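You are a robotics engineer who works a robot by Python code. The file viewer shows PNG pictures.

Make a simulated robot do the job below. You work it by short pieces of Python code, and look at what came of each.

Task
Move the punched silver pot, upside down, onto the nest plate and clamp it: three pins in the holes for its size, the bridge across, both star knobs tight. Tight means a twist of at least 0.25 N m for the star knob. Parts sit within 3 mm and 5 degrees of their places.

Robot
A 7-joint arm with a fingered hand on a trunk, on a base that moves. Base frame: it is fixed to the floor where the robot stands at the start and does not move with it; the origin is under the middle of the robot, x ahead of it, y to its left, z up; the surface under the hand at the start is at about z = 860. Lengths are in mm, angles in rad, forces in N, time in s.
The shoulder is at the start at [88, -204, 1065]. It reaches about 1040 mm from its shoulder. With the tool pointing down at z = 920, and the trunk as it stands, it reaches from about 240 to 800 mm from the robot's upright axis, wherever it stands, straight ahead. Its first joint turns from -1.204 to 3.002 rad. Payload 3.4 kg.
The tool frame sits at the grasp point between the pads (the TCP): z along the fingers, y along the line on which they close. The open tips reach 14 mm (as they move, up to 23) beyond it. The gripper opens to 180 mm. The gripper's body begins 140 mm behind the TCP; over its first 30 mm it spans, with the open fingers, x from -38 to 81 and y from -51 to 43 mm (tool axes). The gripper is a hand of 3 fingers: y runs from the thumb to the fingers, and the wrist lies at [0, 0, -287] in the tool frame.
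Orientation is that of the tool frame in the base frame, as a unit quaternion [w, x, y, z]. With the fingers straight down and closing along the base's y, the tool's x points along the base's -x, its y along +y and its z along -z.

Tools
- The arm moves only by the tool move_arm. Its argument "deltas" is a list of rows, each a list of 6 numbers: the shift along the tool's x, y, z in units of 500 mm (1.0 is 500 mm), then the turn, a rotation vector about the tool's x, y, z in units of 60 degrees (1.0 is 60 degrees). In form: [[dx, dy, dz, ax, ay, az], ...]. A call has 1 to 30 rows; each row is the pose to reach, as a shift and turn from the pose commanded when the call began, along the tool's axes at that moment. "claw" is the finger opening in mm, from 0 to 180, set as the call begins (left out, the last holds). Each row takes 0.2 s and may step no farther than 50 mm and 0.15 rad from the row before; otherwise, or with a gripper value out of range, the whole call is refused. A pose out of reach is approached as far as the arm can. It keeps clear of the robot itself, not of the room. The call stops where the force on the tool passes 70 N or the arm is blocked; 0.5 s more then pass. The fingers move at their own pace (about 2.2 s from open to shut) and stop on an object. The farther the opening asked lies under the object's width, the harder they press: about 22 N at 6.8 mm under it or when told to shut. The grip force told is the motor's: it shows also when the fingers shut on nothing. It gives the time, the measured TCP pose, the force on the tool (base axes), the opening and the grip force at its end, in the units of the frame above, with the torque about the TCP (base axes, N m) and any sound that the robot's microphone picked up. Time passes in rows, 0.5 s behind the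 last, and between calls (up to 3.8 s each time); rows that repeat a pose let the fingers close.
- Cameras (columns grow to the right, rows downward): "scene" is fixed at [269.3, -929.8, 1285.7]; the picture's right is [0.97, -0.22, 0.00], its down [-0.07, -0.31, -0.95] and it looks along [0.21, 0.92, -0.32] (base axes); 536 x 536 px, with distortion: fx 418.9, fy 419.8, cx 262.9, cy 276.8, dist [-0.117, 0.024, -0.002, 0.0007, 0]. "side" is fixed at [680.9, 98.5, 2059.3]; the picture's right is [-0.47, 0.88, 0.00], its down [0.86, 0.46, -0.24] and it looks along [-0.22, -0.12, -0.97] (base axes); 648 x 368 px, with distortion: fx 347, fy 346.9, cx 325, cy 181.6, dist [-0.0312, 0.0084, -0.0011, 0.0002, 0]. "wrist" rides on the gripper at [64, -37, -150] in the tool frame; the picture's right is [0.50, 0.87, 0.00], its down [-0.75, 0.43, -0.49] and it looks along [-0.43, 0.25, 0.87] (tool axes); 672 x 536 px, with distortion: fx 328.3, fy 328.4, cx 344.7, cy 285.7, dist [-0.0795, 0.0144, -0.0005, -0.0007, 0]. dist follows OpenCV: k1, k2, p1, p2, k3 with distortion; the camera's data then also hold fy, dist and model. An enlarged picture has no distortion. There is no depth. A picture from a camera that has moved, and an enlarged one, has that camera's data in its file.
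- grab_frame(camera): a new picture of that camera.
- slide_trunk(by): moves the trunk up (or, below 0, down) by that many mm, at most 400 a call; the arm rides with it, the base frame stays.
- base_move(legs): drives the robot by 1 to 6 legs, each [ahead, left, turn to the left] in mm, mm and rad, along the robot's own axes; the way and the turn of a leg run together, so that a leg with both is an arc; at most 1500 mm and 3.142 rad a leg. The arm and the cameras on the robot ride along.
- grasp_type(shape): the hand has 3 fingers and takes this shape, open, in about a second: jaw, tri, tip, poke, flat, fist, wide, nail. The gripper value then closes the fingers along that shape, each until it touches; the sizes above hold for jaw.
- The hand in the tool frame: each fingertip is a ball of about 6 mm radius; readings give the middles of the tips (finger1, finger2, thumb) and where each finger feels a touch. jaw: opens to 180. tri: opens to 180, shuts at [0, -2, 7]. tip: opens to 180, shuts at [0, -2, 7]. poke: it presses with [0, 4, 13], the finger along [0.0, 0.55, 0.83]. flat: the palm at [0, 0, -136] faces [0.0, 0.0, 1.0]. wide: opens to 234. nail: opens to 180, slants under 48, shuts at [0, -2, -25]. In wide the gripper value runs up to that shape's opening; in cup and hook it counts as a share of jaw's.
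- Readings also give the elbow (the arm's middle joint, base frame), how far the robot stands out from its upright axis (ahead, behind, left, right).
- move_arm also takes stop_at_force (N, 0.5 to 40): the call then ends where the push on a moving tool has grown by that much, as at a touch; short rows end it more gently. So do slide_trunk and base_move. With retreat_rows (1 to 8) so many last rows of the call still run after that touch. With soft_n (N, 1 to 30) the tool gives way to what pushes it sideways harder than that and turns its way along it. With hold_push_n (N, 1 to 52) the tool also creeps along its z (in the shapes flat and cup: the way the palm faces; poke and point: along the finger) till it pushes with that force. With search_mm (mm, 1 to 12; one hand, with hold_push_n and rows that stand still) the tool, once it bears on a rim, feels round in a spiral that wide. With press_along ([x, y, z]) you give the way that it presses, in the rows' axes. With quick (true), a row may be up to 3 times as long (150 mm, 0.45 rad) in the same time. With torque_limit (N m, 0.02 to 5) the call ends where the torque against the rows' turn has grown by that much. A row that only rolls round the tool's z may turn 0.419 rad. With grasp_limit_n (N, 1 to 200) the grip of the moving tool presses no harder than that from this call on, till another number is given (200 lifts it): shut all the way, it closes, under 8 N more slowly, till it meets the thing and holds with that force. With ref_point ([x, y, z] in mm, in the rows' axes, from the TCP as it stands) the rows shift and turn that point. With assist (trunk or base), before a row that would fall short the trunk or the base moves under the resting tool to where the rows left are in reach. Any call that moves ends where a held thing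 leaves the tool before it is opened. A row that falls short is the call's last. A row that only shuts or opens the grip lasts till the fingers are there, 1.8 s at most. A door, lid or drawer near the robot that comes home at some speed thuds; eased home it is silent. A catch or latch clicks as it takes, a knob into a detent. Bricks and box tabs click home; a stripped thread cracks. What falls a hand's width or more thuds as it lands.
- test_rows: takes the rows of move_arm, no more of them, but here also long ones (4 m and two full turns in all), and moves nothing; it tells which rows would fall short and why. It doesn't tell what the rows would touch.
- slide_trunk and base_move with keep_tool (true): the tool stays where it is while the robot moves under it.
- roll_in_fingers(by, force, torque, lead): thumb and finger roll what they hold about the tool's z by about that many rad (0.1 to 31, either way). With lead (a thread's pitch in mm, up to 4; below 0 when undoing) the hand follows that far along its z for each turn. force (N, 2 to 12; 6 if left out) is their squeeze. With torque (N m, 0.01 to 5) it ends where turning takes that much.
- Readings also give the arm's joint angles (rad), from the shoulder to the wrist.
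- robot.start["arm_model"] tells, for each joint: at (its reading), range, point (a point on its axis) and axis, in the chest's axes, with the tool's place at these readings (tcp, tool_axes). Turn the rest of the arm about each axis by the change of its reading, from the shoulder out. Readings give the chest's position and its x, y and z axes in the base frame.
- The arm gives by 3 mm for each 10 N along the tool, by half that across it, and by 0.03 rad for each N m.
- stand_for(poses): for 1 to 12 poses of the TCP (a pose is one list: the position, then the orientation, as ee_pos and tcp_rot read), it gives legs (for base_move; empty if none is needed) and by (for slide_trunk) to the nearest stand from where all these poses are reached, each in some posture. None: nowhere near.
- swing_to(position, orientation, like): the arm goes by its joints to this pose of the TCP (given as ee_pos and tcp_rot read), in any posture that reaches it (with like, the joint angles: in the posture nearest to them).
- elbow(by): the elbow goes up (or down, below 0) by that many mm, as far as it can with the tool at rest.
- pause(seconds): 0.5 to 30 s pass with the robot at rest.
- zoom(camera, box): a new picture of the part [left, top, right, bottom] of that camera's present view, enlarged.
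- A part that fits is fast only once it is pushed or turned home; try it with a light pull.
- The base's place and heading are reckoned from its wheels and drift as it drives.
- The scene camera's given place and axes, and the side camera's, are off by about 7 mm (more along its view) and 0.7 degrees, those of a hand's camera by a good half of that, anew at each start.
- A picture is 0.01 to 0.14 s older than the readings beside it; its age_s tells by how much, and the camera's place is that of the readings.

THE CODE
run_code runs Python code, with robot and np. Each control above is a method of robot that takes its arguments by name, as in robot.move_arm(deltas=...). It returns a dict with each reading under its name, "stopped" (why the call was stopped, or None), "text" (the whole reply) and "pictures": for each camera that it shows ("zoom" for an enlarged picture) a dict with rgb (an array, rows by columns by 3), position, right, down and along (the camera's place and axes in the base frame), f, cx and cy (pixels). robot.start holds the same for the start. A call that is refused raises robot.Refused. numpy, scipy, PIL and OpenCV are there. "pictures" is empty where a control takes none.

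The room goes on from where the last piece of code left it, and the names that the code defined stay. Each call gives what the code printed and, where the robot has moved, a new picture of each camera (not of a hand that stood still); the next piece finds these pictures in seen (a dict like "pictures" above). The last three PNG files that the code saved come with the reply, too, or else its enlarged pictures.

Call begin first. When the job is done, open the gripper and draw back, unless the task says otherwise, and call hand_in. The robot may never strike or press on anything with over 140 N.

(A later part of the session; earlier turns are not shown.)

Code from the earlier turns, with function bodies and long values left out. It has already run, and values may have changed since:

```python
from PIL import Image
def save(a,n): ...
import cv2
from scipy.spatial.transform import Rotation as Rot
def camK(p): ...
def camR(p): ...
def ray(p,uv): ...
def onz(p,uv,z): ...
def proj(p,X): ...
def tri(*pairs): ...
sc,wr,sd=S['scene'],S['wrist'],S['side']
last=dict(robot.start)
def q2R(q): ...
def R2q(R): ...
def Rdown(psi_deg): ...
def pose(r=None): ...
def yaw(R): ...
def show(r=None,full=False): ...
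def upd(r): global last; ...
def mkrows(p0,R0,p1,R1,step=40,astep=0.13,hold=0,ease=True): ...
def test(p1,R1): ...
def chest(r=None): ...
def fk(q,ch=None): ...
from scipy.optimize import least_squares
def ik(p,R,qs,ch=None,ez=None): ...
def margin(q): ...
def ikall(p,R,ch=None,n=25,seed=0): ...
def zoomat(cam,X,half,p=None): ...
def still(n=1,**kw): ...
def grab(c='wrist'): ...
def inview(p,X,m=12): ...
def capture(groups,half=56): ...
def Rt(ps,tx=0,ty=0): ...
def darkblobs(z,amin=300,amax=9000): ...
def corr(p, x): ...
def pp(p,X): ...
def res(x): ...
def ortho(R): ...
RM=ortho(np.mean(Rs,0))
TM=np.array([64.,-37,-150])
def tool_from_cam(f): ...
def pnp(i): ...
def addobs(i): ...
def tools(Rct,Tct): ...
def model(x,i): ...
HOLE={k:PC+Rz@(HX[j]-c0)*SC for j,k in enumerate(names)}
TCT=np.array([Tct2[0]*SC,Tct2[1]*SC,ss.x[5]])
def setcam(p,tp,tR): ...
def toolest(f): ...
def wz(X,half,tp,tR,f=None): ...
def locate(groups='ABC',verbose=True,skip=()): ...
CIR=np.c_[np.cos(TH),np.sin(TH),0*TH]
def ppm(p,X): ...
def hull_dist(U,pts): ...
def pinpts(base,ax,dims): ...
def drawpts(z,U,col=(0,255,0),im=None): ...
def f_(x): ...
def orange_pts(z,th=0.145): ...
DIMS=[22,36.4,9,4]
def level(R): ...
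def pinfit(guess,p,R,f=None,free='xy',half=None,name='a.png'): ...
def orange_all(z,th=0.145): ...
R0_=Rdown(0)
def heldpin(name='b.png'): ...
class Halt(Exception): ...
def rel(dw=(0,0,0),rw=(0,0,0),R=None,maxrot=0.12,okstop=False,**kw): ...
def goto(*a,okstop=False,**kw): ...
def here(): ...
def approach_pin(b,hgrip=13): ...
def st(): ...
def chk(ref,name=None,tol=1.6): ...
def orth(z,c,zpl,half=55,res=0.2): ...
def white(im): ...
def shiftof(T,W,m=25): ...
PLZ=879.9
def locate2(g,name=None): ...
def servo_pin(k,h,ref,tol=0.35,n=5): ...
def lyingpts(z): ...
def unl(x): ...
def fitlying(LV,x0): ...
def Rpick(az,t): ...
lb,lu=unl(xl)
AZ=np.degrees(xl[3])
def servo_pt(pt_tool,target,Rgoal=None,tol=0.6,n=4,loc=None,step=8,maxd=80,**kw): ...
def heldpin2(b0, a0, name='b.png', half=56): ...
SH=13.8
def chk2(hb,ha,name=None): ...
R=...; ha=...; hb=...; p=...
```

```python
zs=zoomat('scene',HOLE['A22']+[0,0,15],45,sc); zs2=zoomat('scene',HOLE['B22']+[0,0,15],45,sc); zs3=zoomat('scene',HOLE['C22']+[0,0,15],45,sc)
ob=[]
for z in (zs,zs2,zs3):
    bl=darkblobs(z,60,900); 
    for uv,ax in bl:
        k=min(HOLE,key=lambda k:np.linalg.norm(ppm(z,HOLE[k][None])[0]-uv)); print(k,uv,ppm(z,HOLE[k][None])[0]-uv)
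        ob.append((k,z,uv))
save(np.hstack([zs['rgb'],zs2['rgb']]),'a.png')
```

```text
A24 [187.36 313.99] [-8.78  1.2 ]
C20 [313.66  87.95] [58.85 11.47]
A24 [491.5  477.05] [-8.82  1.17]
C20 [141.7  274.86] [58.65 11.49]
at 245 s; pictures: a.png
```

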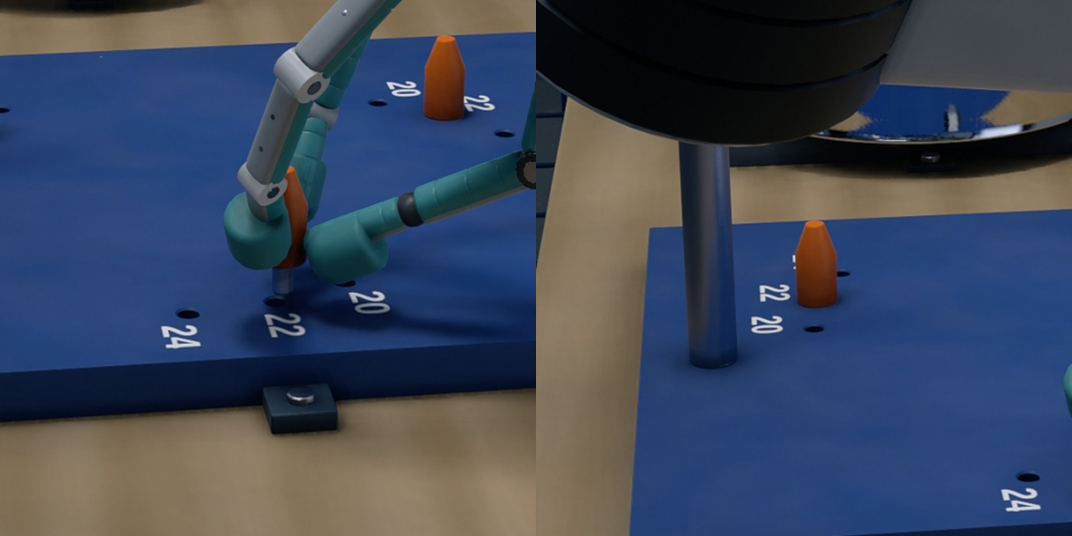

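```python
ob=[(HOLE['A24'],zs,(187.4,314.0)),(HOLE['C20'],zs,(377.5,103.2)),(HOLE['C24'],zs,(504,133.7)),(HOLE['C22']+[0,0,37.3],zs,(446,38.5)),(HOLE['B20'],zs2,(277.7,328.9)),(HOLE['B22']+[0,0,37.3],zs2,(278,223))]
def r_(x): return np.r_[np.concatenate([ppm(corr(z,x),X[None])[0]-uv for X,z,uv in ob])/0.7,x[:3]/0.012,x[3:]/7]
s_=least_squares(r_,np.zeros(6),x_scale=[.003]*3+[1]*3); XS=s_.x; print(np.degrees(XS[:3]),XS[3:],s_.fun)
def sz(X,half=45): return corr(zoomat('scene',X,half,corr(sc,XS)),XS)
z=sz(HOLE['A22']+[0,0,20])
b_w=p+R@hb;a_w=R@ha
im=cv2.resize(z['rgb'],None,fx=3,fy=3,interpolation=cv2.INTER_CUBIC); im=np.clip(im.astype(float)*1.6,0,255).astype(np.uint8)
U=np.vstack([ppm(z,pinpts(b_w,a_w,DIMS))[::3],ppm(z,pinpts(b_w-SH*a_w,a_w,[1,1,4,4]))[::6]])
im=drawpts(z,U*3+1,im=im); im=drawpts(z,ppm(z,CIR*4.3+HOLE['A22'])[::4]*3+1,(255,255,0),im=im)
save(im[450:1100,500:1100],'a.png')
```

```text
[ 0.39 -0.02 -0.01] [ -2.75   5.08 -11.77] [-0.1   0.32  0.57  0.83  0.39  1.08 -1.2  -1.88  0.4   0.74 -0.06 -1.12  0.56 -0.03 -0.02 -0.39  0.73 -1.68]
at 245 s; pictures: a.png
```

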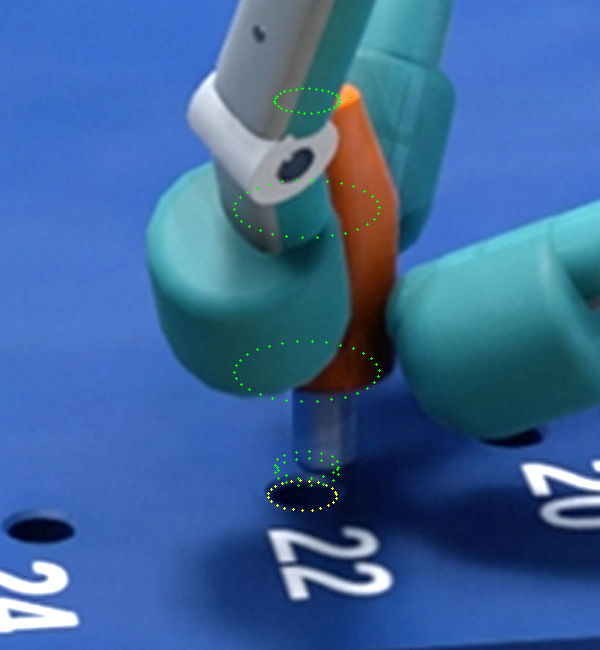

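```python
v=(p+R@TCT)-b_w; v/=np.linalg.norm(v); print(v)
u0=ppm(z,(b_w-SH*a_w)[None])[0]; du=ppm(z,(b_w-SH*a_w+v)[None])[0]-u0; print(du*3)
d=17/3/du[0]; print('d',d,'predicted image shift x3',du*d*3)
hb_c=hb+R.T@v*d; print(hb_c)
def overlay(b_w,a_w,k='A22',name='a.png'):
    z=sz(HOLE[k]+[0,0,20])
    im=cv2.resize(z['rgb'],None,fx=3,fy=3,interpolation=cv2.INTER_CUBIC); im=np.clip(im.astype(float)*1.6,0,255).astype(np.uint8)
    U=np.vstack([ppm(z,pinpts(b_w,a_w,DIMS))[::3],ppm(z,pinpts(b_w-SH*a_w,a_w,[1,1,4,4]))[::6]])
    im=drawpts(z,U*3+1,im=im); im=drawpts(z,ppm(z,CIR*4.3+HOLE[k])[::4]*3+1,(255,255,0),im=im)
    save(im[450:1100,500:1100],name)
overlay(p+R@hb_c,a_w)
```

```text
[ 0.4  -0.6   0.69]
[ 4.26 -3.33]
d 3.9867776484190016 predicted image shift x3 [ 17.   -13.29]
[ 0.68 -1.69 19.43]
at 245 s; pictures: a.png
```

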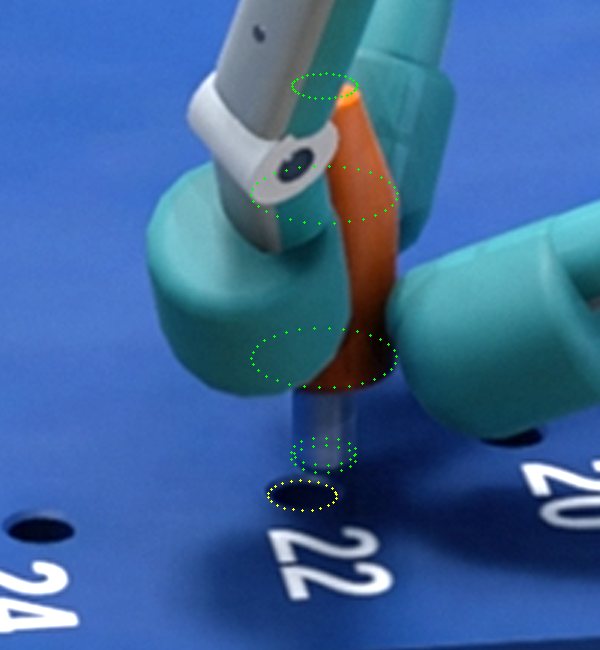

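```python
hb_c=hb+R.T@v*3.6
p,R=servo_pt(hb_c-SH*ha,[*HOLE['A22'][:2],PLZ+2.5],None,tol=0.6,n=4,loc=lambda:locate(skip=('A22',),verbose=False),step=3,maxd=10)
overlay(p+R@hb_c,R@ha)
rel([0,0,-7],R=R,step=1.2,hold=1,stop_at_force=2.5,okstop=True); st()
p,R,f=locate(skip=('A22',)); overlay(p+R@hb_c,R@ha,name='b.png'); heldpin2(hb,ha,None)
```

```text
e [-1.94  2.19 -2.29] rot deg [0. 0. 0.]
  e [ 0.78  0.51 -0.02] rot deg [0. 0. 0.]
  e [-0.41  0.49  0.36] rot deg [0. 0. 0.]
  e [-0.01 -0.1  -0.34] rot deg [0. 0. 0.]
t 250.5 p [ 478.6 -121.9  905.6] yaw 59.9 zax [-441.  242. -864.] F [-0.5, 0.2, -0.1] T [-0.02, 0.01, -0.01] w 16.1 gf 4.1 stop: None
16.1 4.1 [[13.0, 6.5, 6.6], [-13.4, 5.4, 7.6], [0.6, -10.3, 5.6]] [[8.9, 6.4, 6.9], [-9.2, 6.1, 6.7], [0.0, -4.9, 8.3]]
locate 3 ['B24', 'B20', 'C20'] rms 0.01 [ 478.16 -121.75  907.69] zax [-442.36  242.7  -863.38] yaw 59.9 d [-0.53 -0.39  1.21]
held: base [-0.2  -0.84 22.77] axis [-0.02  0.53 -0.85] pitch 31.8 pinch along 17.1 off [1.37 0.43 0.24] rms 0.58 309 479
at 251 s; pictures: scene, wrist, side, a.png, b.png
```

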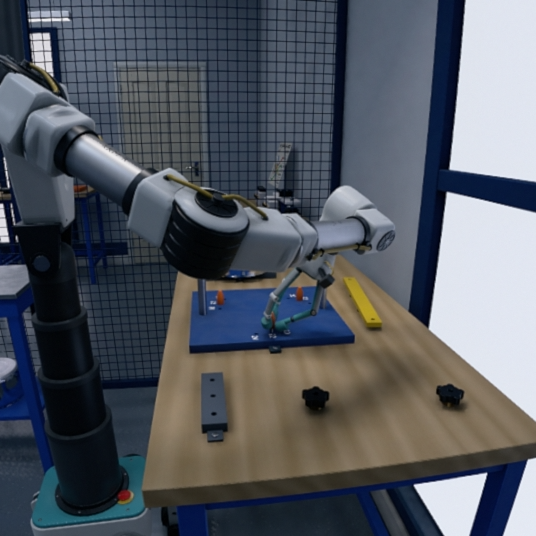

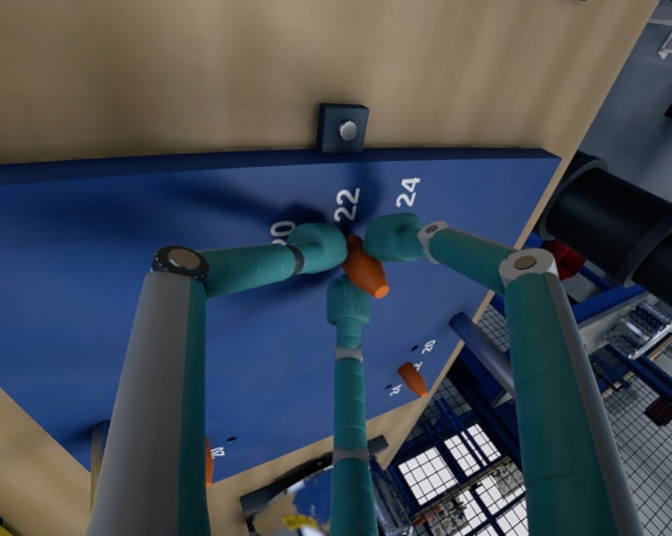

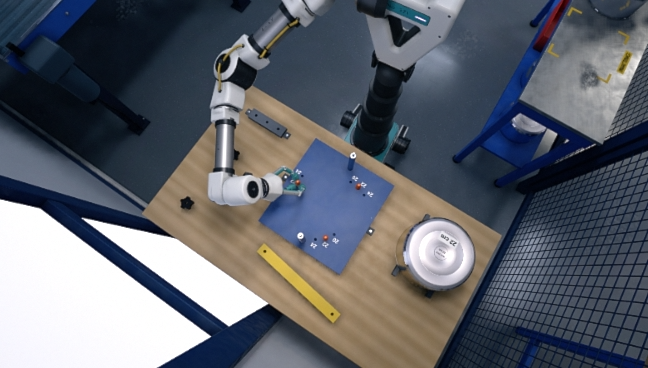

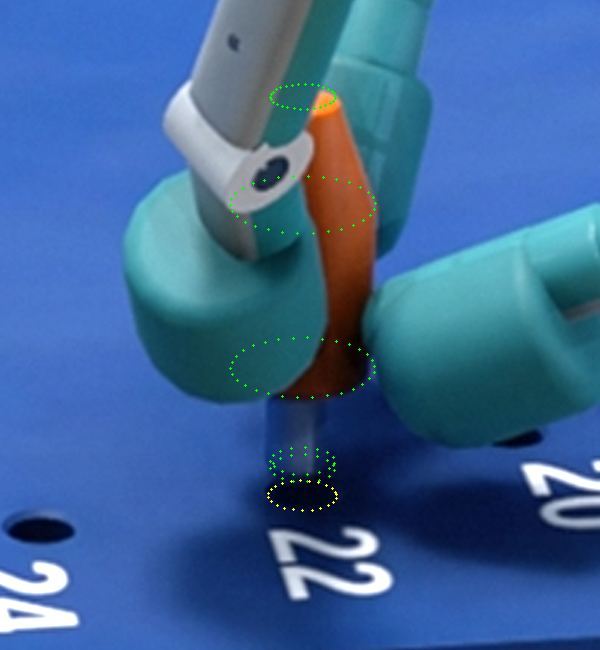

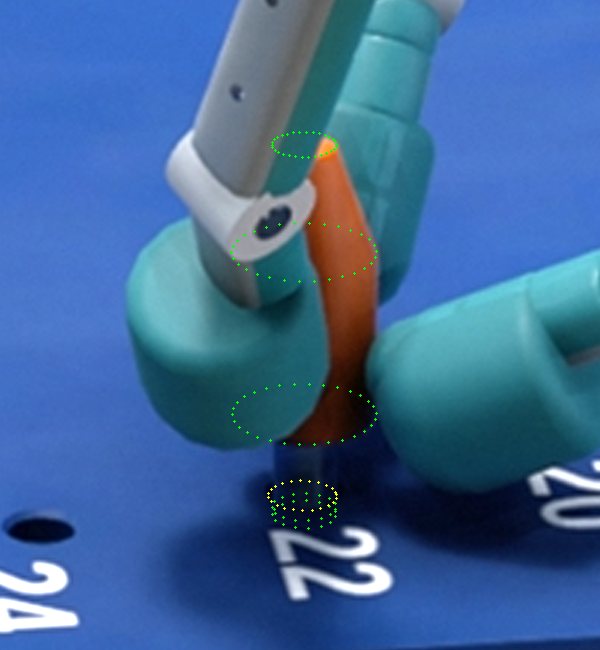

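```python
rel([0,0,-11],R=R,step=1.2,hold=1,stop_at_force=2.5,okstop=True); st()
p,R,f=locate(skip=('A22',)); print('base',p+R@hb_c); overlay(p+R@hb_c,R@ha,name='b.png')
if (p+R@hb_c)[2]<886:
    rel([0,0,1.5],hold=1) if False else None
    still(3,claw=24); show(); st()
    rel([0,0,6],step=3); still(2,claw=34)
    rel([8,-5,40],step=10)
    save(sz(HOLE['A22']+[0,0,20])['rgb'],'a.png')
```

```text
t 252.9 p [ 477.8 -121.9  899.2] yaw 59.9 zax [-441.  242. -864.] F [-0.3, -1.1, 0.8] T [0.0, 0.04, 0.0] w 16.1 gf 4.0 stop: None
16.1 4.0 [[14.3, 7.6, 8.2], [-13.4, 5.4, 7.6], [0.6, -10.3, 5.6]] [[9.2, 7.4, 6.3], [-7.8, 5.5, 6.6], [-0.7, -4.2, 8.0]]
locate 3 ['B24', 'B20', 'C20'] rms 0.02 [ 479.12 -121.84  897.47] zax [-443.84  241.8  -862.87] yaw 60.0 d [ 0.31 -0.   -1.42]
base [ 471.27 -118.24  879.59]
t 254.4 p [ 479.3 -121.6  897.7] yaw 59.9 zax [-441.  242. -864.] F [-0.5, 1.2, 1.8] T [0.01, -0.02, 0.0] w 22.5 gf 0.1 stop: None
22.5 0.1 [[16.6, 8.6, 8.2], [-16.1, 7.8, 7.5], [0.1, -12.1, 5.4]] [None, None, [-2.0, -13.5, 11.9]]
t 255.6 p [ 478.2 -122.5  903.2] yaw 59.9 zax [-441.  242. -864.] F [-0.1, 0.0, 0.6] T [-0.01, 0.0, 0.01] w 23.5 gf 0.1 stop: None
t 258.0 p [ 485.9 -126.8  944.7] yaw 59.9 zax [-441.  242. -864.] F [0.2, -0.3, -0.3] T [-0.02, 0.02, -0.01] w 34.5 gf 0.0 stop: None
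at 258 s; pictures: scene, wrist, side, b.png, a.png
```

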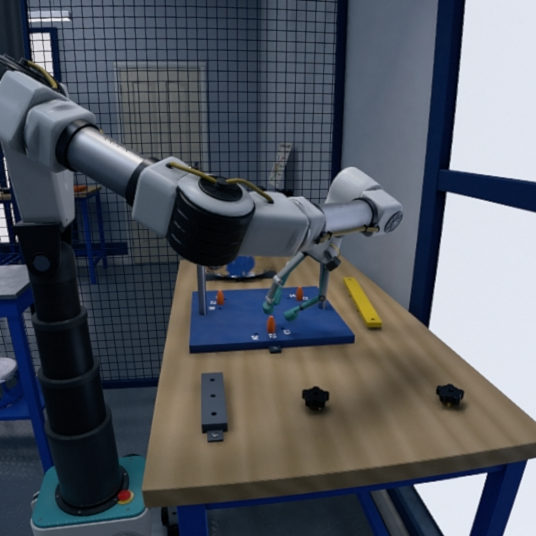

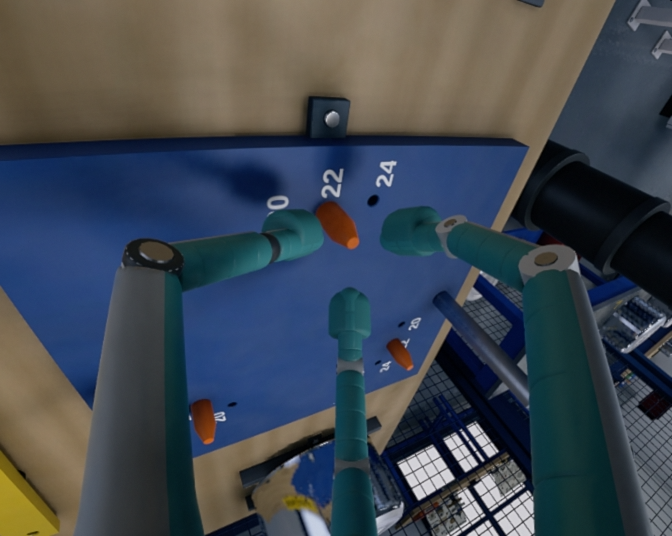

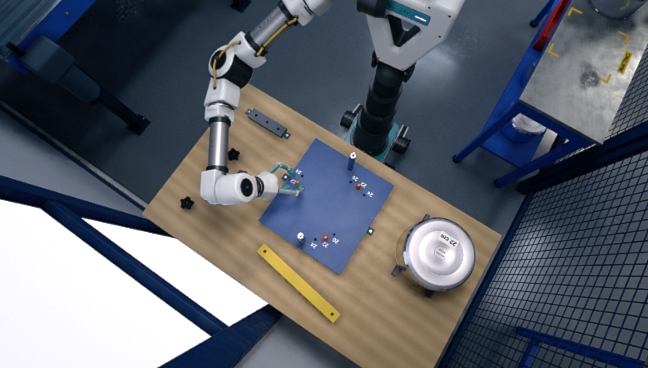

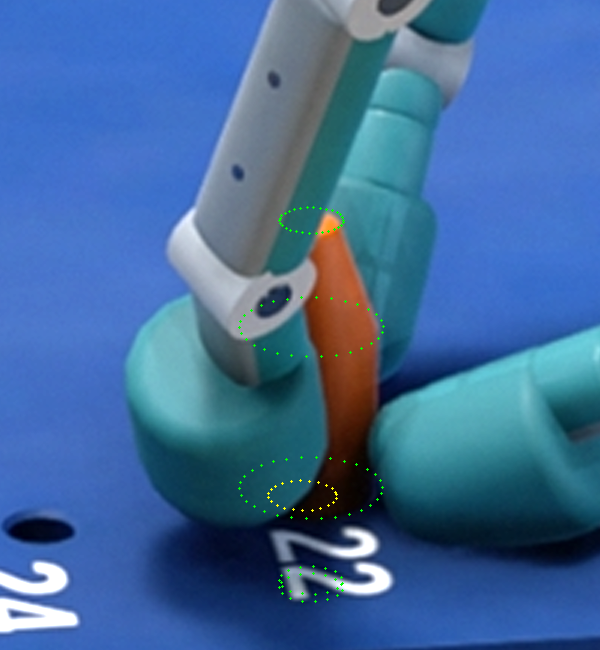

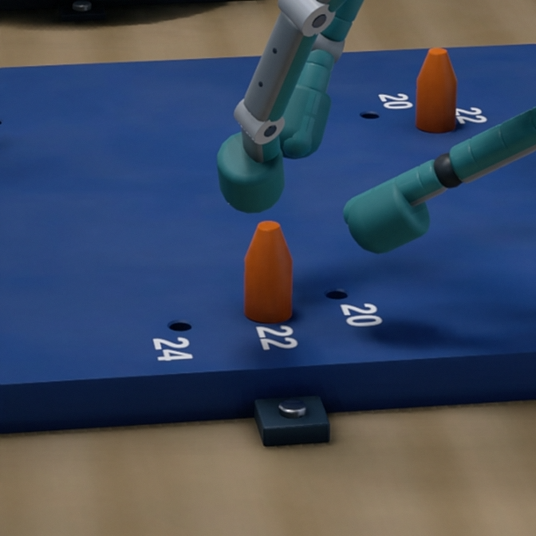

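```python
goto((480,-150,1000),Rdown(55),hold=1)
goto((480,-100,1090),Rdown(55),hold=2)
ims=[]
for k in ('A22','B22','C22'):
    overlay(np.array([*HOLE[k][:2],PLZ]),np.array([0,0,1.]),k,'t.png'); ims.append(np.array(Image.open('t.png'))[150:,100:500])
import os; os.remove('t.png')
save(np.hstack(ims),'a.png')
print(onz(sd,(455,160),0),onz(sd,(497,188),0),onz(sd,(500,235),860),onz(sd,(245,82),860),onz(sd,(143,212),860))
print(robot.stand_for(poses=[[479,382,975,*R2q(Rdown(55))],[479,382,1060,*R2q(Rdown(55))],[481,0,975,*R2q(Rdown(55))],[481,0,1060,*R2q(Rdown(55))]])['text'])
cp,cR=chest()
for dy in (100,150,200,250):
    for P in [(479,382,975),(479,382,1060),(481,0,975),(481,0,1060),(735,60,885)]:
        print(dy,P,*ik(np.array(P),Rdown(55),np.array(last['joint angles']),(cp+[0,dy,0],cR)))
```

```text
t 259.5 p [ 479.1 -151.9  997.8] yaw 55.0 zax [    0.     0. -1000.] F [0.6, -0.1, 0.1] T [-0.02, 0.0, -0.02] w 34.5 gf 0.0 stop: None
t 261.0 p [ 482.  -102.6 1089.7] yaw 55.2 zax [   -4.     3. -1000.] F [0.7, -1.4, 0.8] T [0.03, -0.03, -0.01] w 34.5 gf 0.0 stop: None
[-283.12  503.71    0.  ] [-239.19  803.28    0.  ] [296.75 579.41 860.  ] [ 209.55 -503.42  860.  ] [ 812.97 -556.88  860.  ]
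legs: [[75.0, 150.0, 0.0]]
by: 0.0
100 (479, 382, 975) [ 1.32 -0.32 -1.43  0.85 -1.9   1.58  1.76] 0.0 [ 367.   43. 1269.]
100 (479, 382, 1060) [ 1.45 -0.32 -1.37  0.89 -1.82  1.68  1.79] 0.0 [ 376.   42. 1316.]
100 (481, 0, 975) [ 1.25  0.67 -1.36  1.73 -1.83  1.61  1.64] 0.0 [ 328. -323. 1255.]
100 (481, 0, 1060) [ 1.36  0.67 -1.3   1.76 -1.72  1.74  1.67] 0.0 [ 338. -322. 1292.]
100 (735, 60, 885) [ 1.27 -0.12 -0.33  0.12 -2.86  1.37  0.77] 5.4 [ 395.  -53. 1269.]
150 (479, 382, 975) [ 1.31 -0.17 -1.42  1.06 -1.9   1.61  1.81] 0.0 [ 384.   38. 1260.]
150 (479, 382, 1060) [ 1.43 -0.17 -1.37  1.09 -1.8   1.71  1.84] 0.0 [ 393.   38. 1307.]
150 (481, 0, 975) [ 1.24  0.79 -1.35  1.76 -1.81  1.59  1.56] 0.0 [ 302. -309. 1261.]
150 (481, 0, 1060) [ 1.35  0.79 -1.28  1.79 -1.7   1.73  1.58] 0.0 [ 311. -309. 1295.]
150 (735, 60, 885) [ 1.27 -0.05 -0.31  0.13 -2.86  1.39  0.7 ] 0.2 [ 398.  -29. 1267.]
200 (479, 382, 975) [ 1.3  -0.03 -1.42  1.22 -1.89  1.63  1.84] 0.0 [ 393.   36. 1253.]
200 (479, 382, 1060) [ 1.42 -0.04 -1.36  1.25 -1.79  1.72  1.86] 0.0 [ 402.   37. 1300.]
200 (481, 0, 975) [ 1.23  0.9  -1.34  1.77 -1.79  1.57  1.46] 0.0 [ 273. -290. 1269.]
200 (481, 0, 1060) [ 1.34  0.9  -1.27  1.8  -1.69  1.72  1.48] 0.0 [ 280. -291. 1300.]
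200 (735, 60, 885) [ 1.3   0.1  -1.33  0.21 -1.84  1.35  0.73] 0.0 [ 396.  -15. 1257.]
250 (479, 382, 975) [ 1.29  0.1  -1.41  1.36 -1.88  1.64  1.84] 0.0 [ 394.   35. 1249.]
250 (479, 382, 1060) [ 1.41  0.09 -1.36  1.39 -1.78  1.74  1.87] 0.0 [ 404.   37. 1295.]
250 (481, 0, 975) [ 1.22  1.   -1.34  1.77 -1.77  1.54  1.36] 0.0 [ 244. -266. 1278.]
250 (481, 0, 1060) [ 1.33  1.01 -1.26  1.79 -1.68  1.7   1.37] 0.0 [ 249. -268. 1306.]
250 (735, 60, 885) [ 1.3   0.19 -1.33  0.28 -1.83  1.36  0.69] 0.0 [ 393.   -2. 1255.]
at 261 s; pictures: scene, wrist, side, a.png
```

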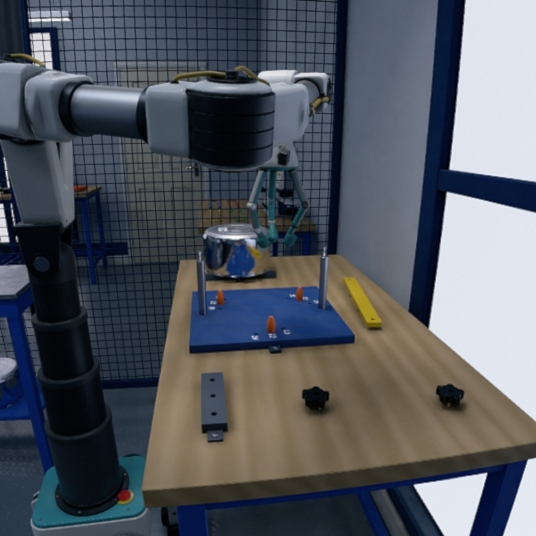

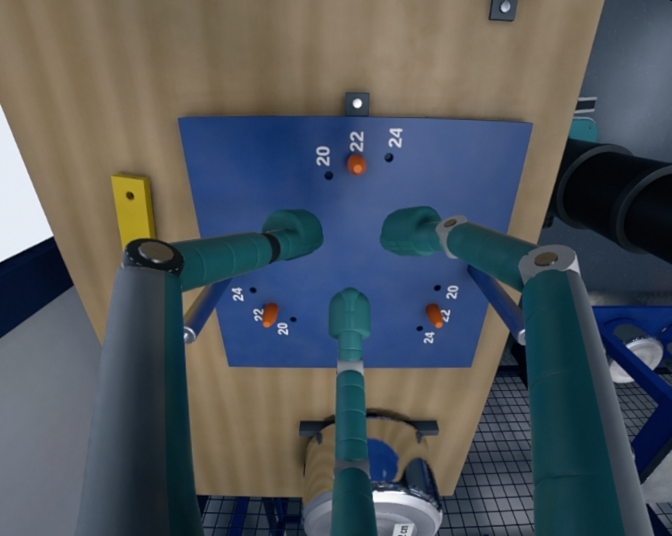

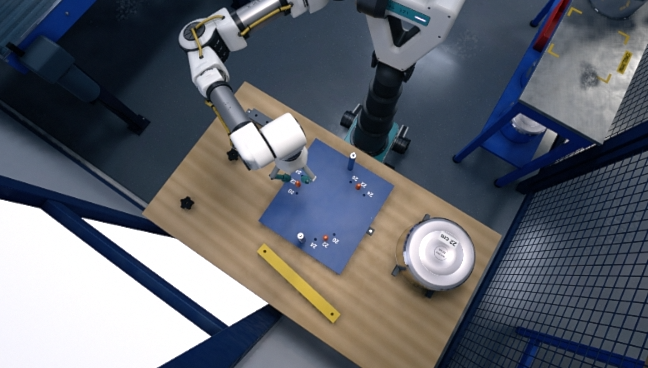

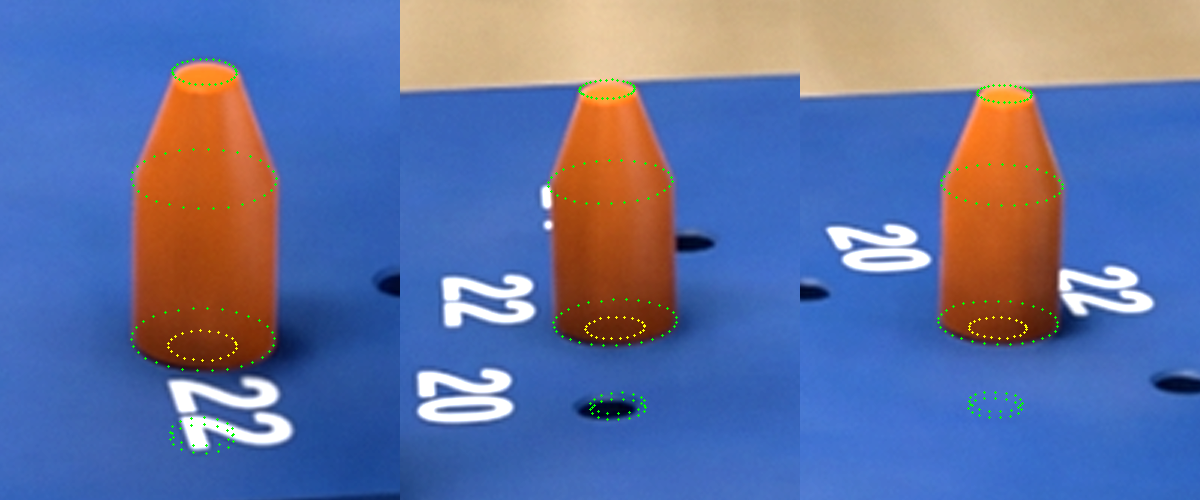

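```python
save(robot.zoom(camera='side',box=[490,0,648,150])['pictures']['zoom']['rgb'],'a.png')
save(robot.zoom(camera='side',box=[540,0,648,90])['pictures']['zoom']['rgb'],'b.png')
save(sz([479,382,940],50)['rgb'],'c.png')
```

```text
at 261 s; pictures: a.png, b.png, c.png
```

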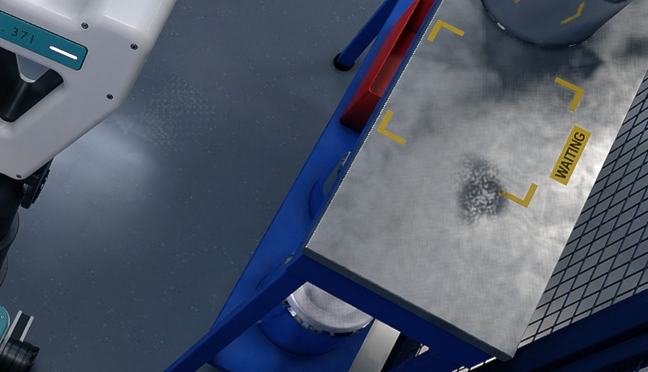

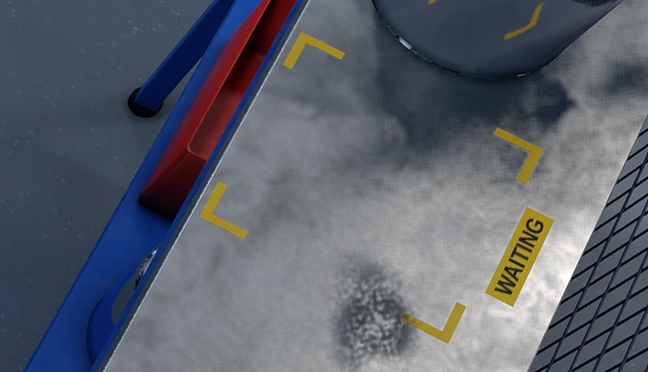

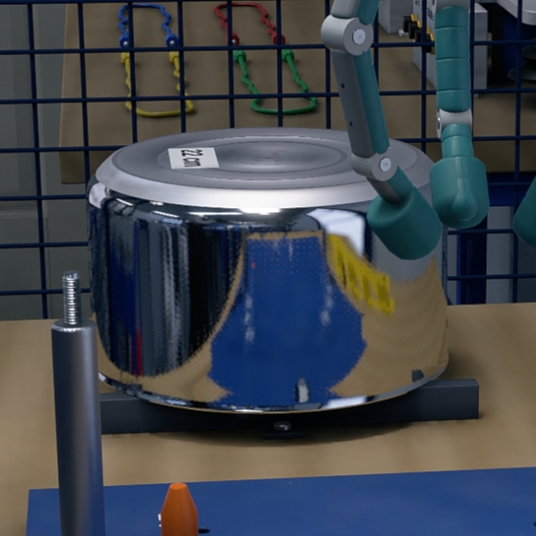

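```python
upd(robot.grasp_type(shape='wide'))
ST=[np.array([332.,14,1025]),np.array([631.,-11,1025])]
SV=[]
for P,ps in [((481,-30,1090),55),((481,30,1090),235),((481,0,1090),145),((481,0,1090),25)]:
    if ps==235: goto((481,0,1090),Rdown(145),hold=0)
    goto(P,Rdown(ps),hold=3); p,R,f=locate(skip=('A22','B22','C22'))
    SV.append([wz(s,56,p,R,f) if inview(setcam(f,p,R),s) else None for s in ST])
def tile(ims,n,sc_=0.5):
    ims=[cv2.resize(i,None,fx=sc_,fy=sc_,interpolation=cv2.INTER_AREA) for i in ims]
    while len(ims)%n: ims.append(ims[0]*0)
    return np.vstack([np.hstack(ims[i:i+n]) for i in range(0,len(ims),n)])
print([[z is not None for z in v] for v in SV])
save(tile([v[0]['rgb'] for v in SV if v[0] is not None],2,1),'a.png'); save(tile([v[1]['rgb'] for v in SV if v[1] is not None],2,1),'b.png')
```

```text
t 264.1 p [ 481.9  -32.4 1090.5] yaw 54.5 zax [    4.     2. -1000.] F [-0.3, -0.6, 0.5] T [0.02, 0.0, -0.01] w 233.2 gf 0.0 stop: None
locate 6 ['A20', 'A24', 'B24', 'B20', 'C20', 'C24'] rms 0.04 [ 482.31  -31.53 1090.7 ] zax [  -0.1     4.4  -999.99] yaw 54.7 d [ 0.62  0.33 -0.09]
t 268.0 p [ 482.     4.5 1089.4] yaw 145.2 zax [    1.    -4. -1000.] F [-0.2, -0.5, -0.7] T [-0.03, 0.01, 0.0] w 233.2 gf 0.0 stop: None
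t 271.2 p [ 478.2   30.2 1090.5] yaw -125.0 zax [   -4.    -0. -1000.] F [0.3, 0.6, 0.6] T [0.01, 0.0, 0.0] w 233.2 gf 0.1 stop: None
locate 6 ['A24', 'A20', 'B20', 'B24', 'C24', 'C20'] rms 0.08 [ 478.86   29.67 1090.44] zax [  -4.37   -2.7  -999.99] yaw -124.9 d [-0.03 -0.83 -0.15]
t 274.7 p [ 484.    -0.3 1090.1] yaw 144.8 zax [   -3.    -1. -1000.] F [0.1, 1.4, 0.1] T [0.03, -0.05, -0.01] w 233.2 gf 0.0 stop: None
locate 6 ['A24', 'A20', 'B20', 'B24', 'C20', 'C24'] rms 0.05 [ 482.43   -0.35 1089.84] zax [  -2.99   -1.61 -999.99] yaw 144.9 d [-0.82 -0.22  0.33]
t 278.8 p [ 480.     0.2 1090.4] yaw 25.0 zax [    1.     6. -1000.] F [-0.5, 1.0, -0.2] T [-0.01, 0.01, 0.01] w 233.2 gf 0.1 stop: None
locate 6 ['A20', 'A24', 'B24', 'B20', 'C20', 'C24'] rms 0.07 [ 480.52    0.89 1089.84] zax [  -2.87    6.74 -999.97] yaw 25.0 d [ 0.93 -0.19  0.32]
[[True, True], [True, True], [True, False], [True, True]]
at 279 s; pictures: scene, wrist, side, a.png, b.png
```

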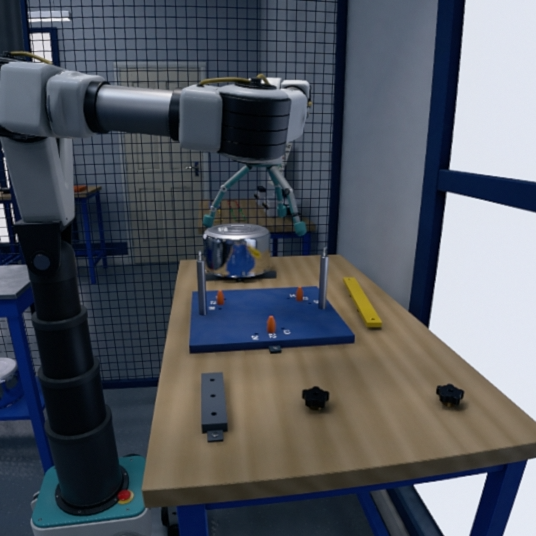

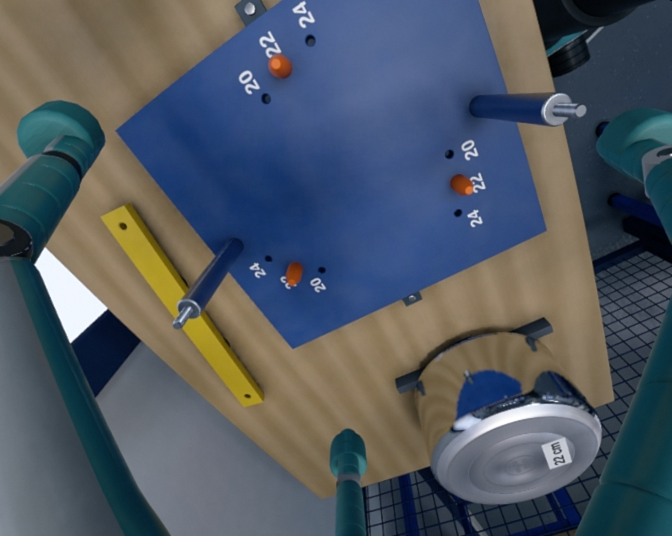

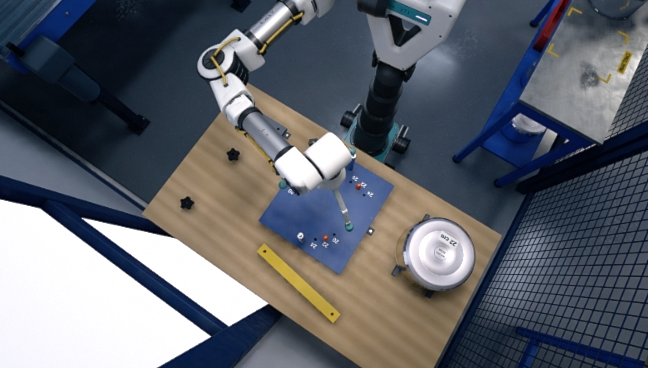

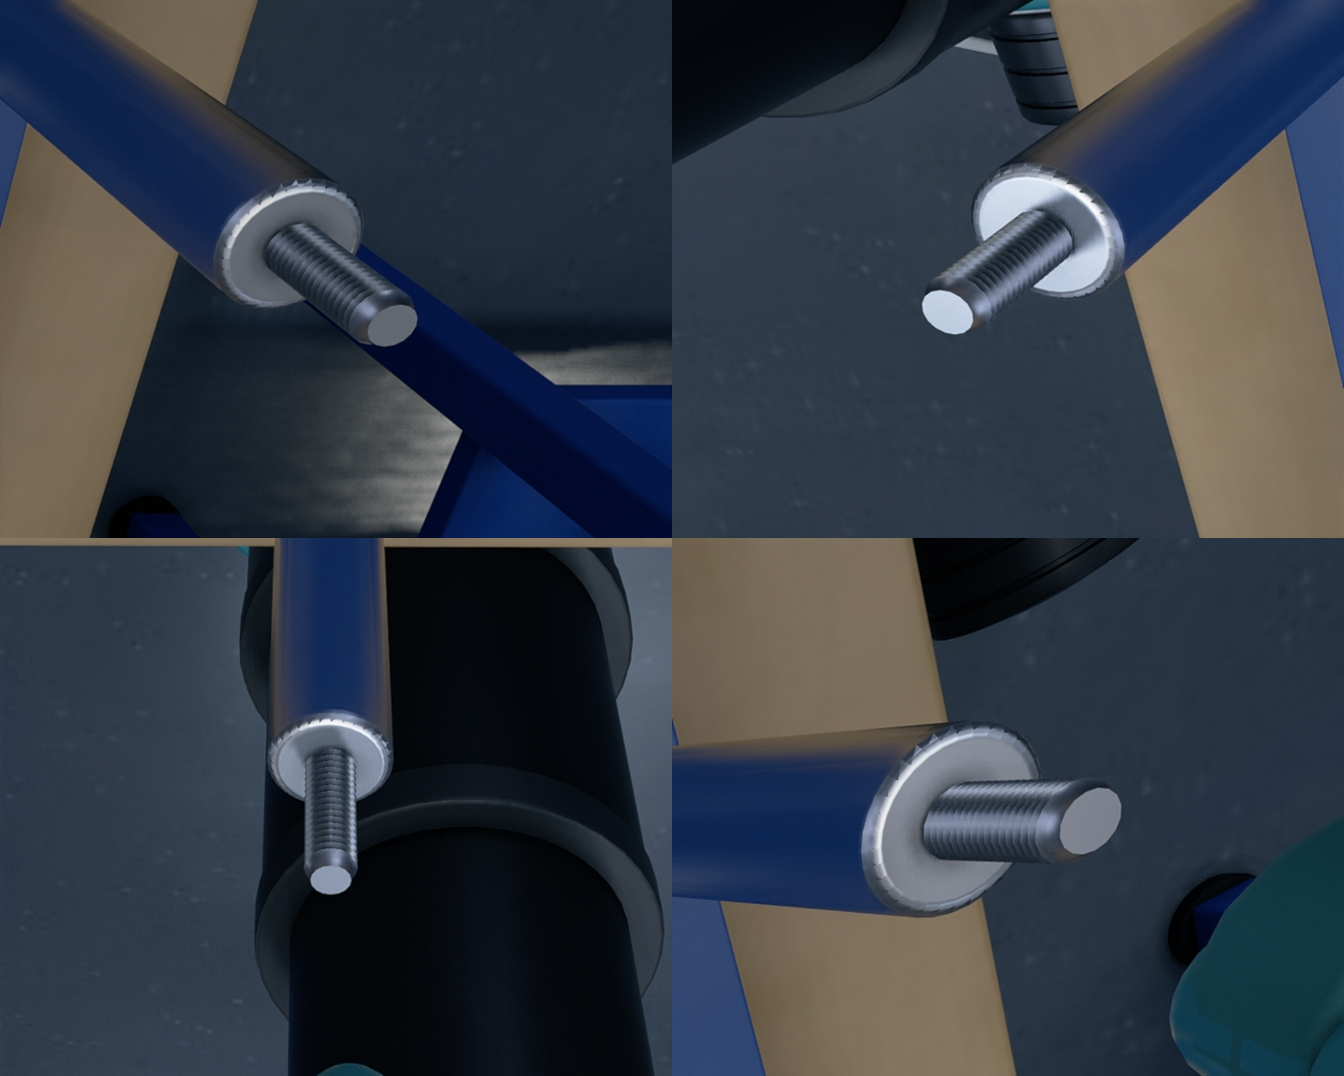

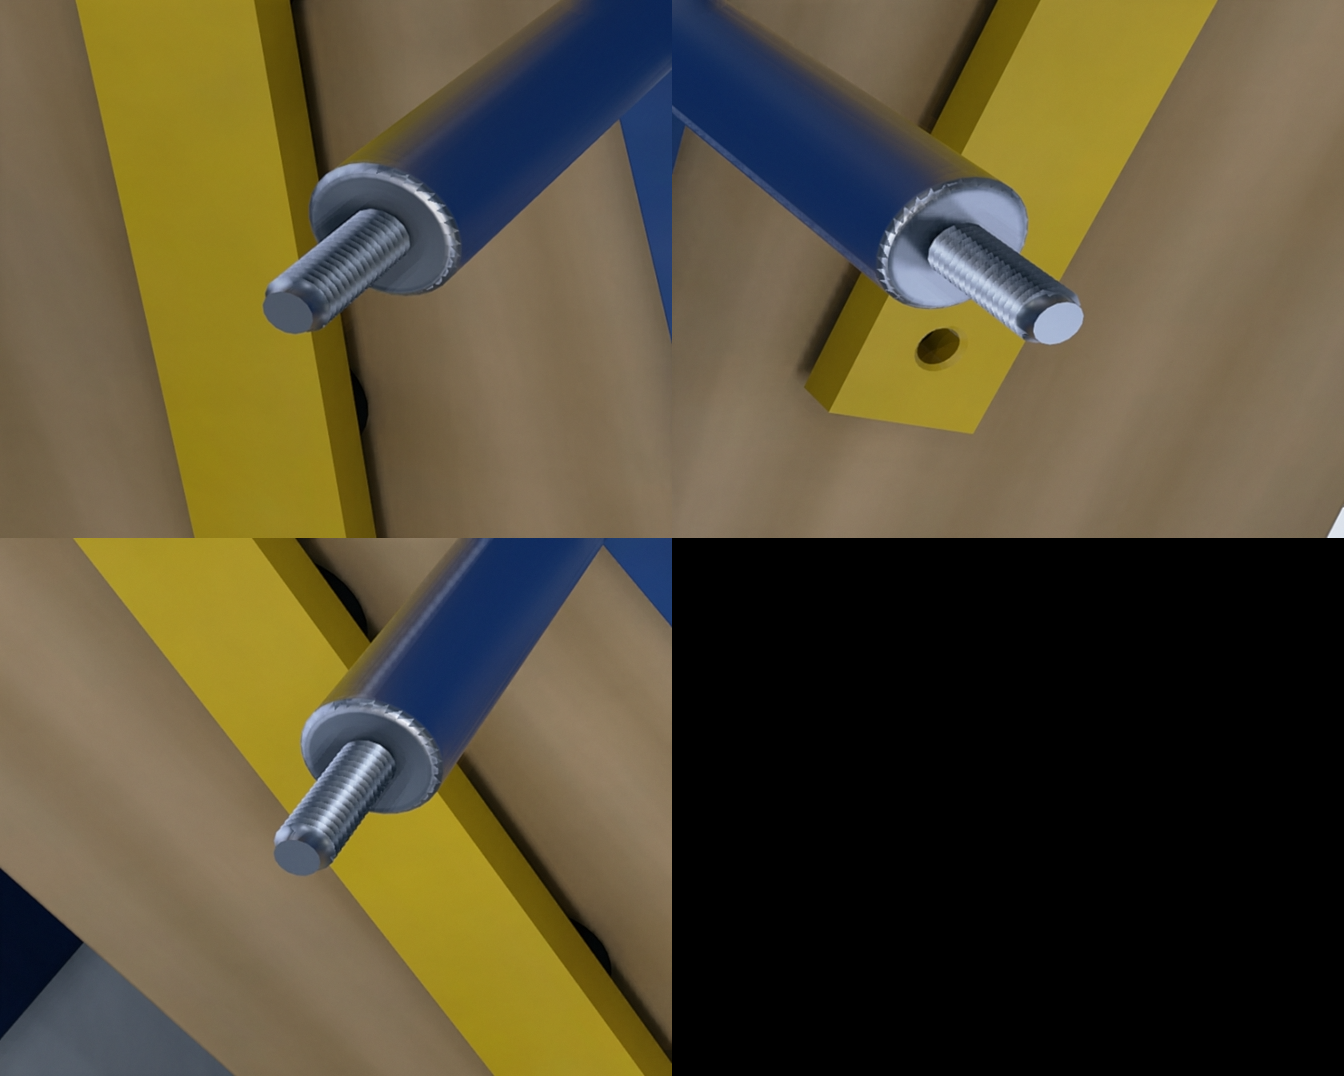

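```python
S1,e1=tri((SV[0][0],(392,325)),(SV[1][0],(275,312)),(SV[2][0],(330.5,342)),(SV[3][0],(418,282)))
S2,e2=tri((SV[0][1],(289,313)),(SV[1][1],(386,323)),(SV[3][1],(297,320)))
print(S1,e1,S2,e2,np.linalg.norm(S1-S2),(S1+S2)/2,np.degrees(np.arctan2(*(S2-S1)[1::-1])))
print(tri((SV[0][0],(290,244)),(SV[1][0],(374,234)),(SV[3][0],(283,283))))
goto((481,-40,1110),Rdown(55),hold=1)
r=upd(robot.base_move(legs=[[10,170,0]])); show(full=True)
```

```text
[ 331.22   15.   1038.93] [0.1, 0.2, 0.2, 0.2] [ 630.79  -11.74 1038.62] [0.2, 0.1, 0.1] 300.7573998145351 [ 481.01    1.63 1038.78] -5.101408166015286
(array([ 331.07,   15.05, 1015.08]), [0.2, 0.1, 0.3])
t 280.5 p [ 481.7  -39.3 1108.3] yaw 55.3 zax [    5.    -4. -1000.] F [0.0, -0.4, -0.3] T [-0.03, -0.03, 0.0] w 233.2 gf 0.1 stop: None
t 282.8 p [ 490.7  110.1 1109.2] yaw 54.9 zax [    4.     9. -1000.] F [0.1, -0.3, 0.8] T [0.1, 0.08, -0.04] w 233.2 gf 0.1 stop: None
clock: 282.8
ee_pos: [490.7, 110.1, 1109.2]
tcp_rot: [0.004, -0.461, 0.887, 0.003]
wrist_force: [0.1, -0.3, 0.8]
torque: [0.1, 0.08, -0.04]
gripper_width: 233.2
gripper_force: 0.1
shape: wide
fingertips: [[107.0, 62.0, -10.3], [-107.2, 62.2, -9.3], [-0.2, -124.9, -10.2]]
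joint angles: [1.534, 0.548, -1.379, 1.707, -1.59, 1.744, 1.763]
elbow: [377.9, -214.7, 1337.1]
trunk travel left (down, up): [-451.0, 91.0]
robot x, y, heading: [10.6, 160.4, -0.005]
stands out: [594.0, 275.0, 265.0, 462.0]
chest position: [14.1, 148.7, 1344.6]
chest axes: [[1.0, -0.0024, -0.0075], [0.0025, 1.0, 0.0092], [0.0074, -0.0092, 0.9999]]
at 283 s; pictures: scene, wrist, side
```

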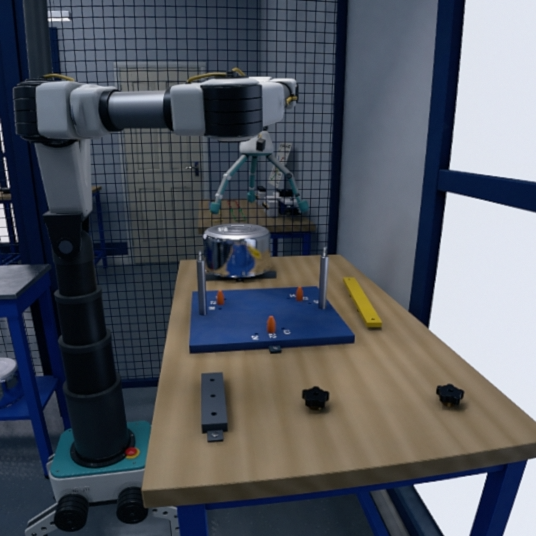

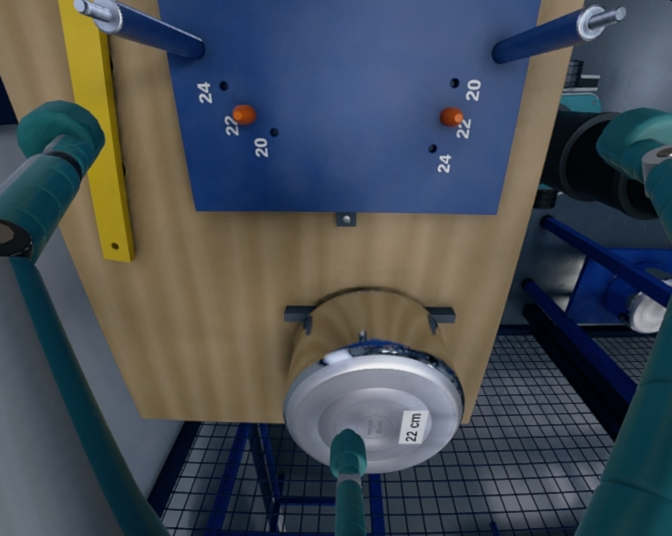

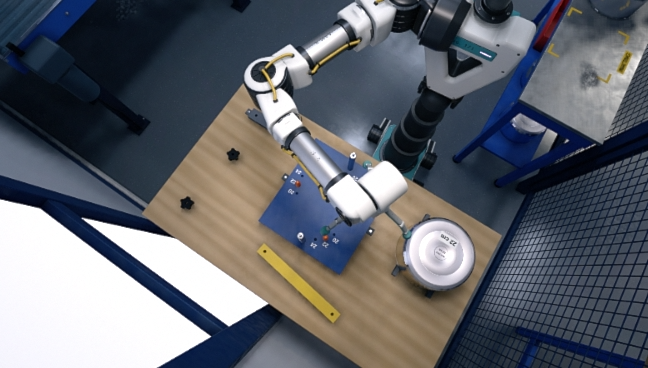

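```python
TR=np.eye(3); TT=np.zeros(3)
def pose(r=None):
    r=r or last; return TR@np.array(r['ee_pos'],float)+TT,TR@q2R(r['tcp_rot'])
def tool_from_cam(f):
    R=ortho(camR(f).T)@RM.T; return TR@(np.array(f['position'])-R@TM)+TT,TR@R
SK=('A22','B22','C22')
REG=[]
def register(skip=SK,apply=True):
    global TR,TT
    p,R,f=locate(skip=skip); p0,R0=toolest(f)
    dyaw=Rot.from_matrix(R@R0.T).as_rotvec()[2]; Rz=Rot.from_rotvec([0,0,dyaw]).as_matrix()
    if apply:
        TR=Rz@TR; TT=Rz@(TT-p0)+p
    print(' reg shift',p-p0,'yaw',np.degrees(dyaw))
    return p,R,f
still(3)
register(); register()
potg=np.array([479,382,1000.])
p,R,f=locate(skip=SK); PV=[wz(potg,130,p,R,f)]
goto((480,260,1110),Rdown(235),hold=3) if False else None
goto((490,190,1110),Rdown(25),hold=3); p,R,f=locate(skip=SK); PV.append(wz(potg,130,p,R,f))
goto((480,360,1090),Rdown(55),hold=3); p,R,f=here(); PV.append(wz(potg,200,p,R,f))
save(tile([z['rgb'] for z in PV],2,1),'a.png')
```

```text
locate 4 ['B24', 'B20', 'C20', 'C24'] rms 0.08 [ 491.31  111.63 1108.66] zax [   3.61    3.72 -999.99] yaw 55.0 d [ 0.97 -7.73 -0.41]
 reg shift [ 0.97 -7.73 -0.41] yaw -0.14043755972943445
locate 4 ['B24', 'B20', 'C20', 'C24'] rms 0.05 [ 491.2   111.34 1108.75] zax [   3.87    4.86 -999.98] yaw 55.0 d [-0.12 -0.29  0.09]
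 reg shift [-0.12 -0.29  0.09] yaw 0.0022197683024346654
locate 4 ['B24', 'B20', 'C20', 'C24'] rms 0.04 [ 491.1   111.35 1108.82] zax [   4.15    4.87 -999.98] yaw 55.0 d [-0.09  0.01  0.07]
t 285.9 p [ 490.98  205.48 1111.28] yaw 24.8 zax [   -2.   -11. -1000.] F [-0.1, 0.3, 0.5] T [-0.07, -0.05, 0.02] w 233.2 gf 0.1 stop: None
locate 0 [] rms 0.00 [ 491.25  205.68 1110.7 ] zax [  -1.13  -10.57 -999.94] yaw 24.8 d [0. 0. 0.]
t 288.1 p [ 482.6   336.9  1089.98] yaw 54.9 zax [   -2.    12. -1000.] F [1.1, 0.0, 0.3] T [0.07, 0.0, -0.05] w 233.2 gf 0.1 stop: None
at 288 s; pictures: scene, wrist, side, a.png
```

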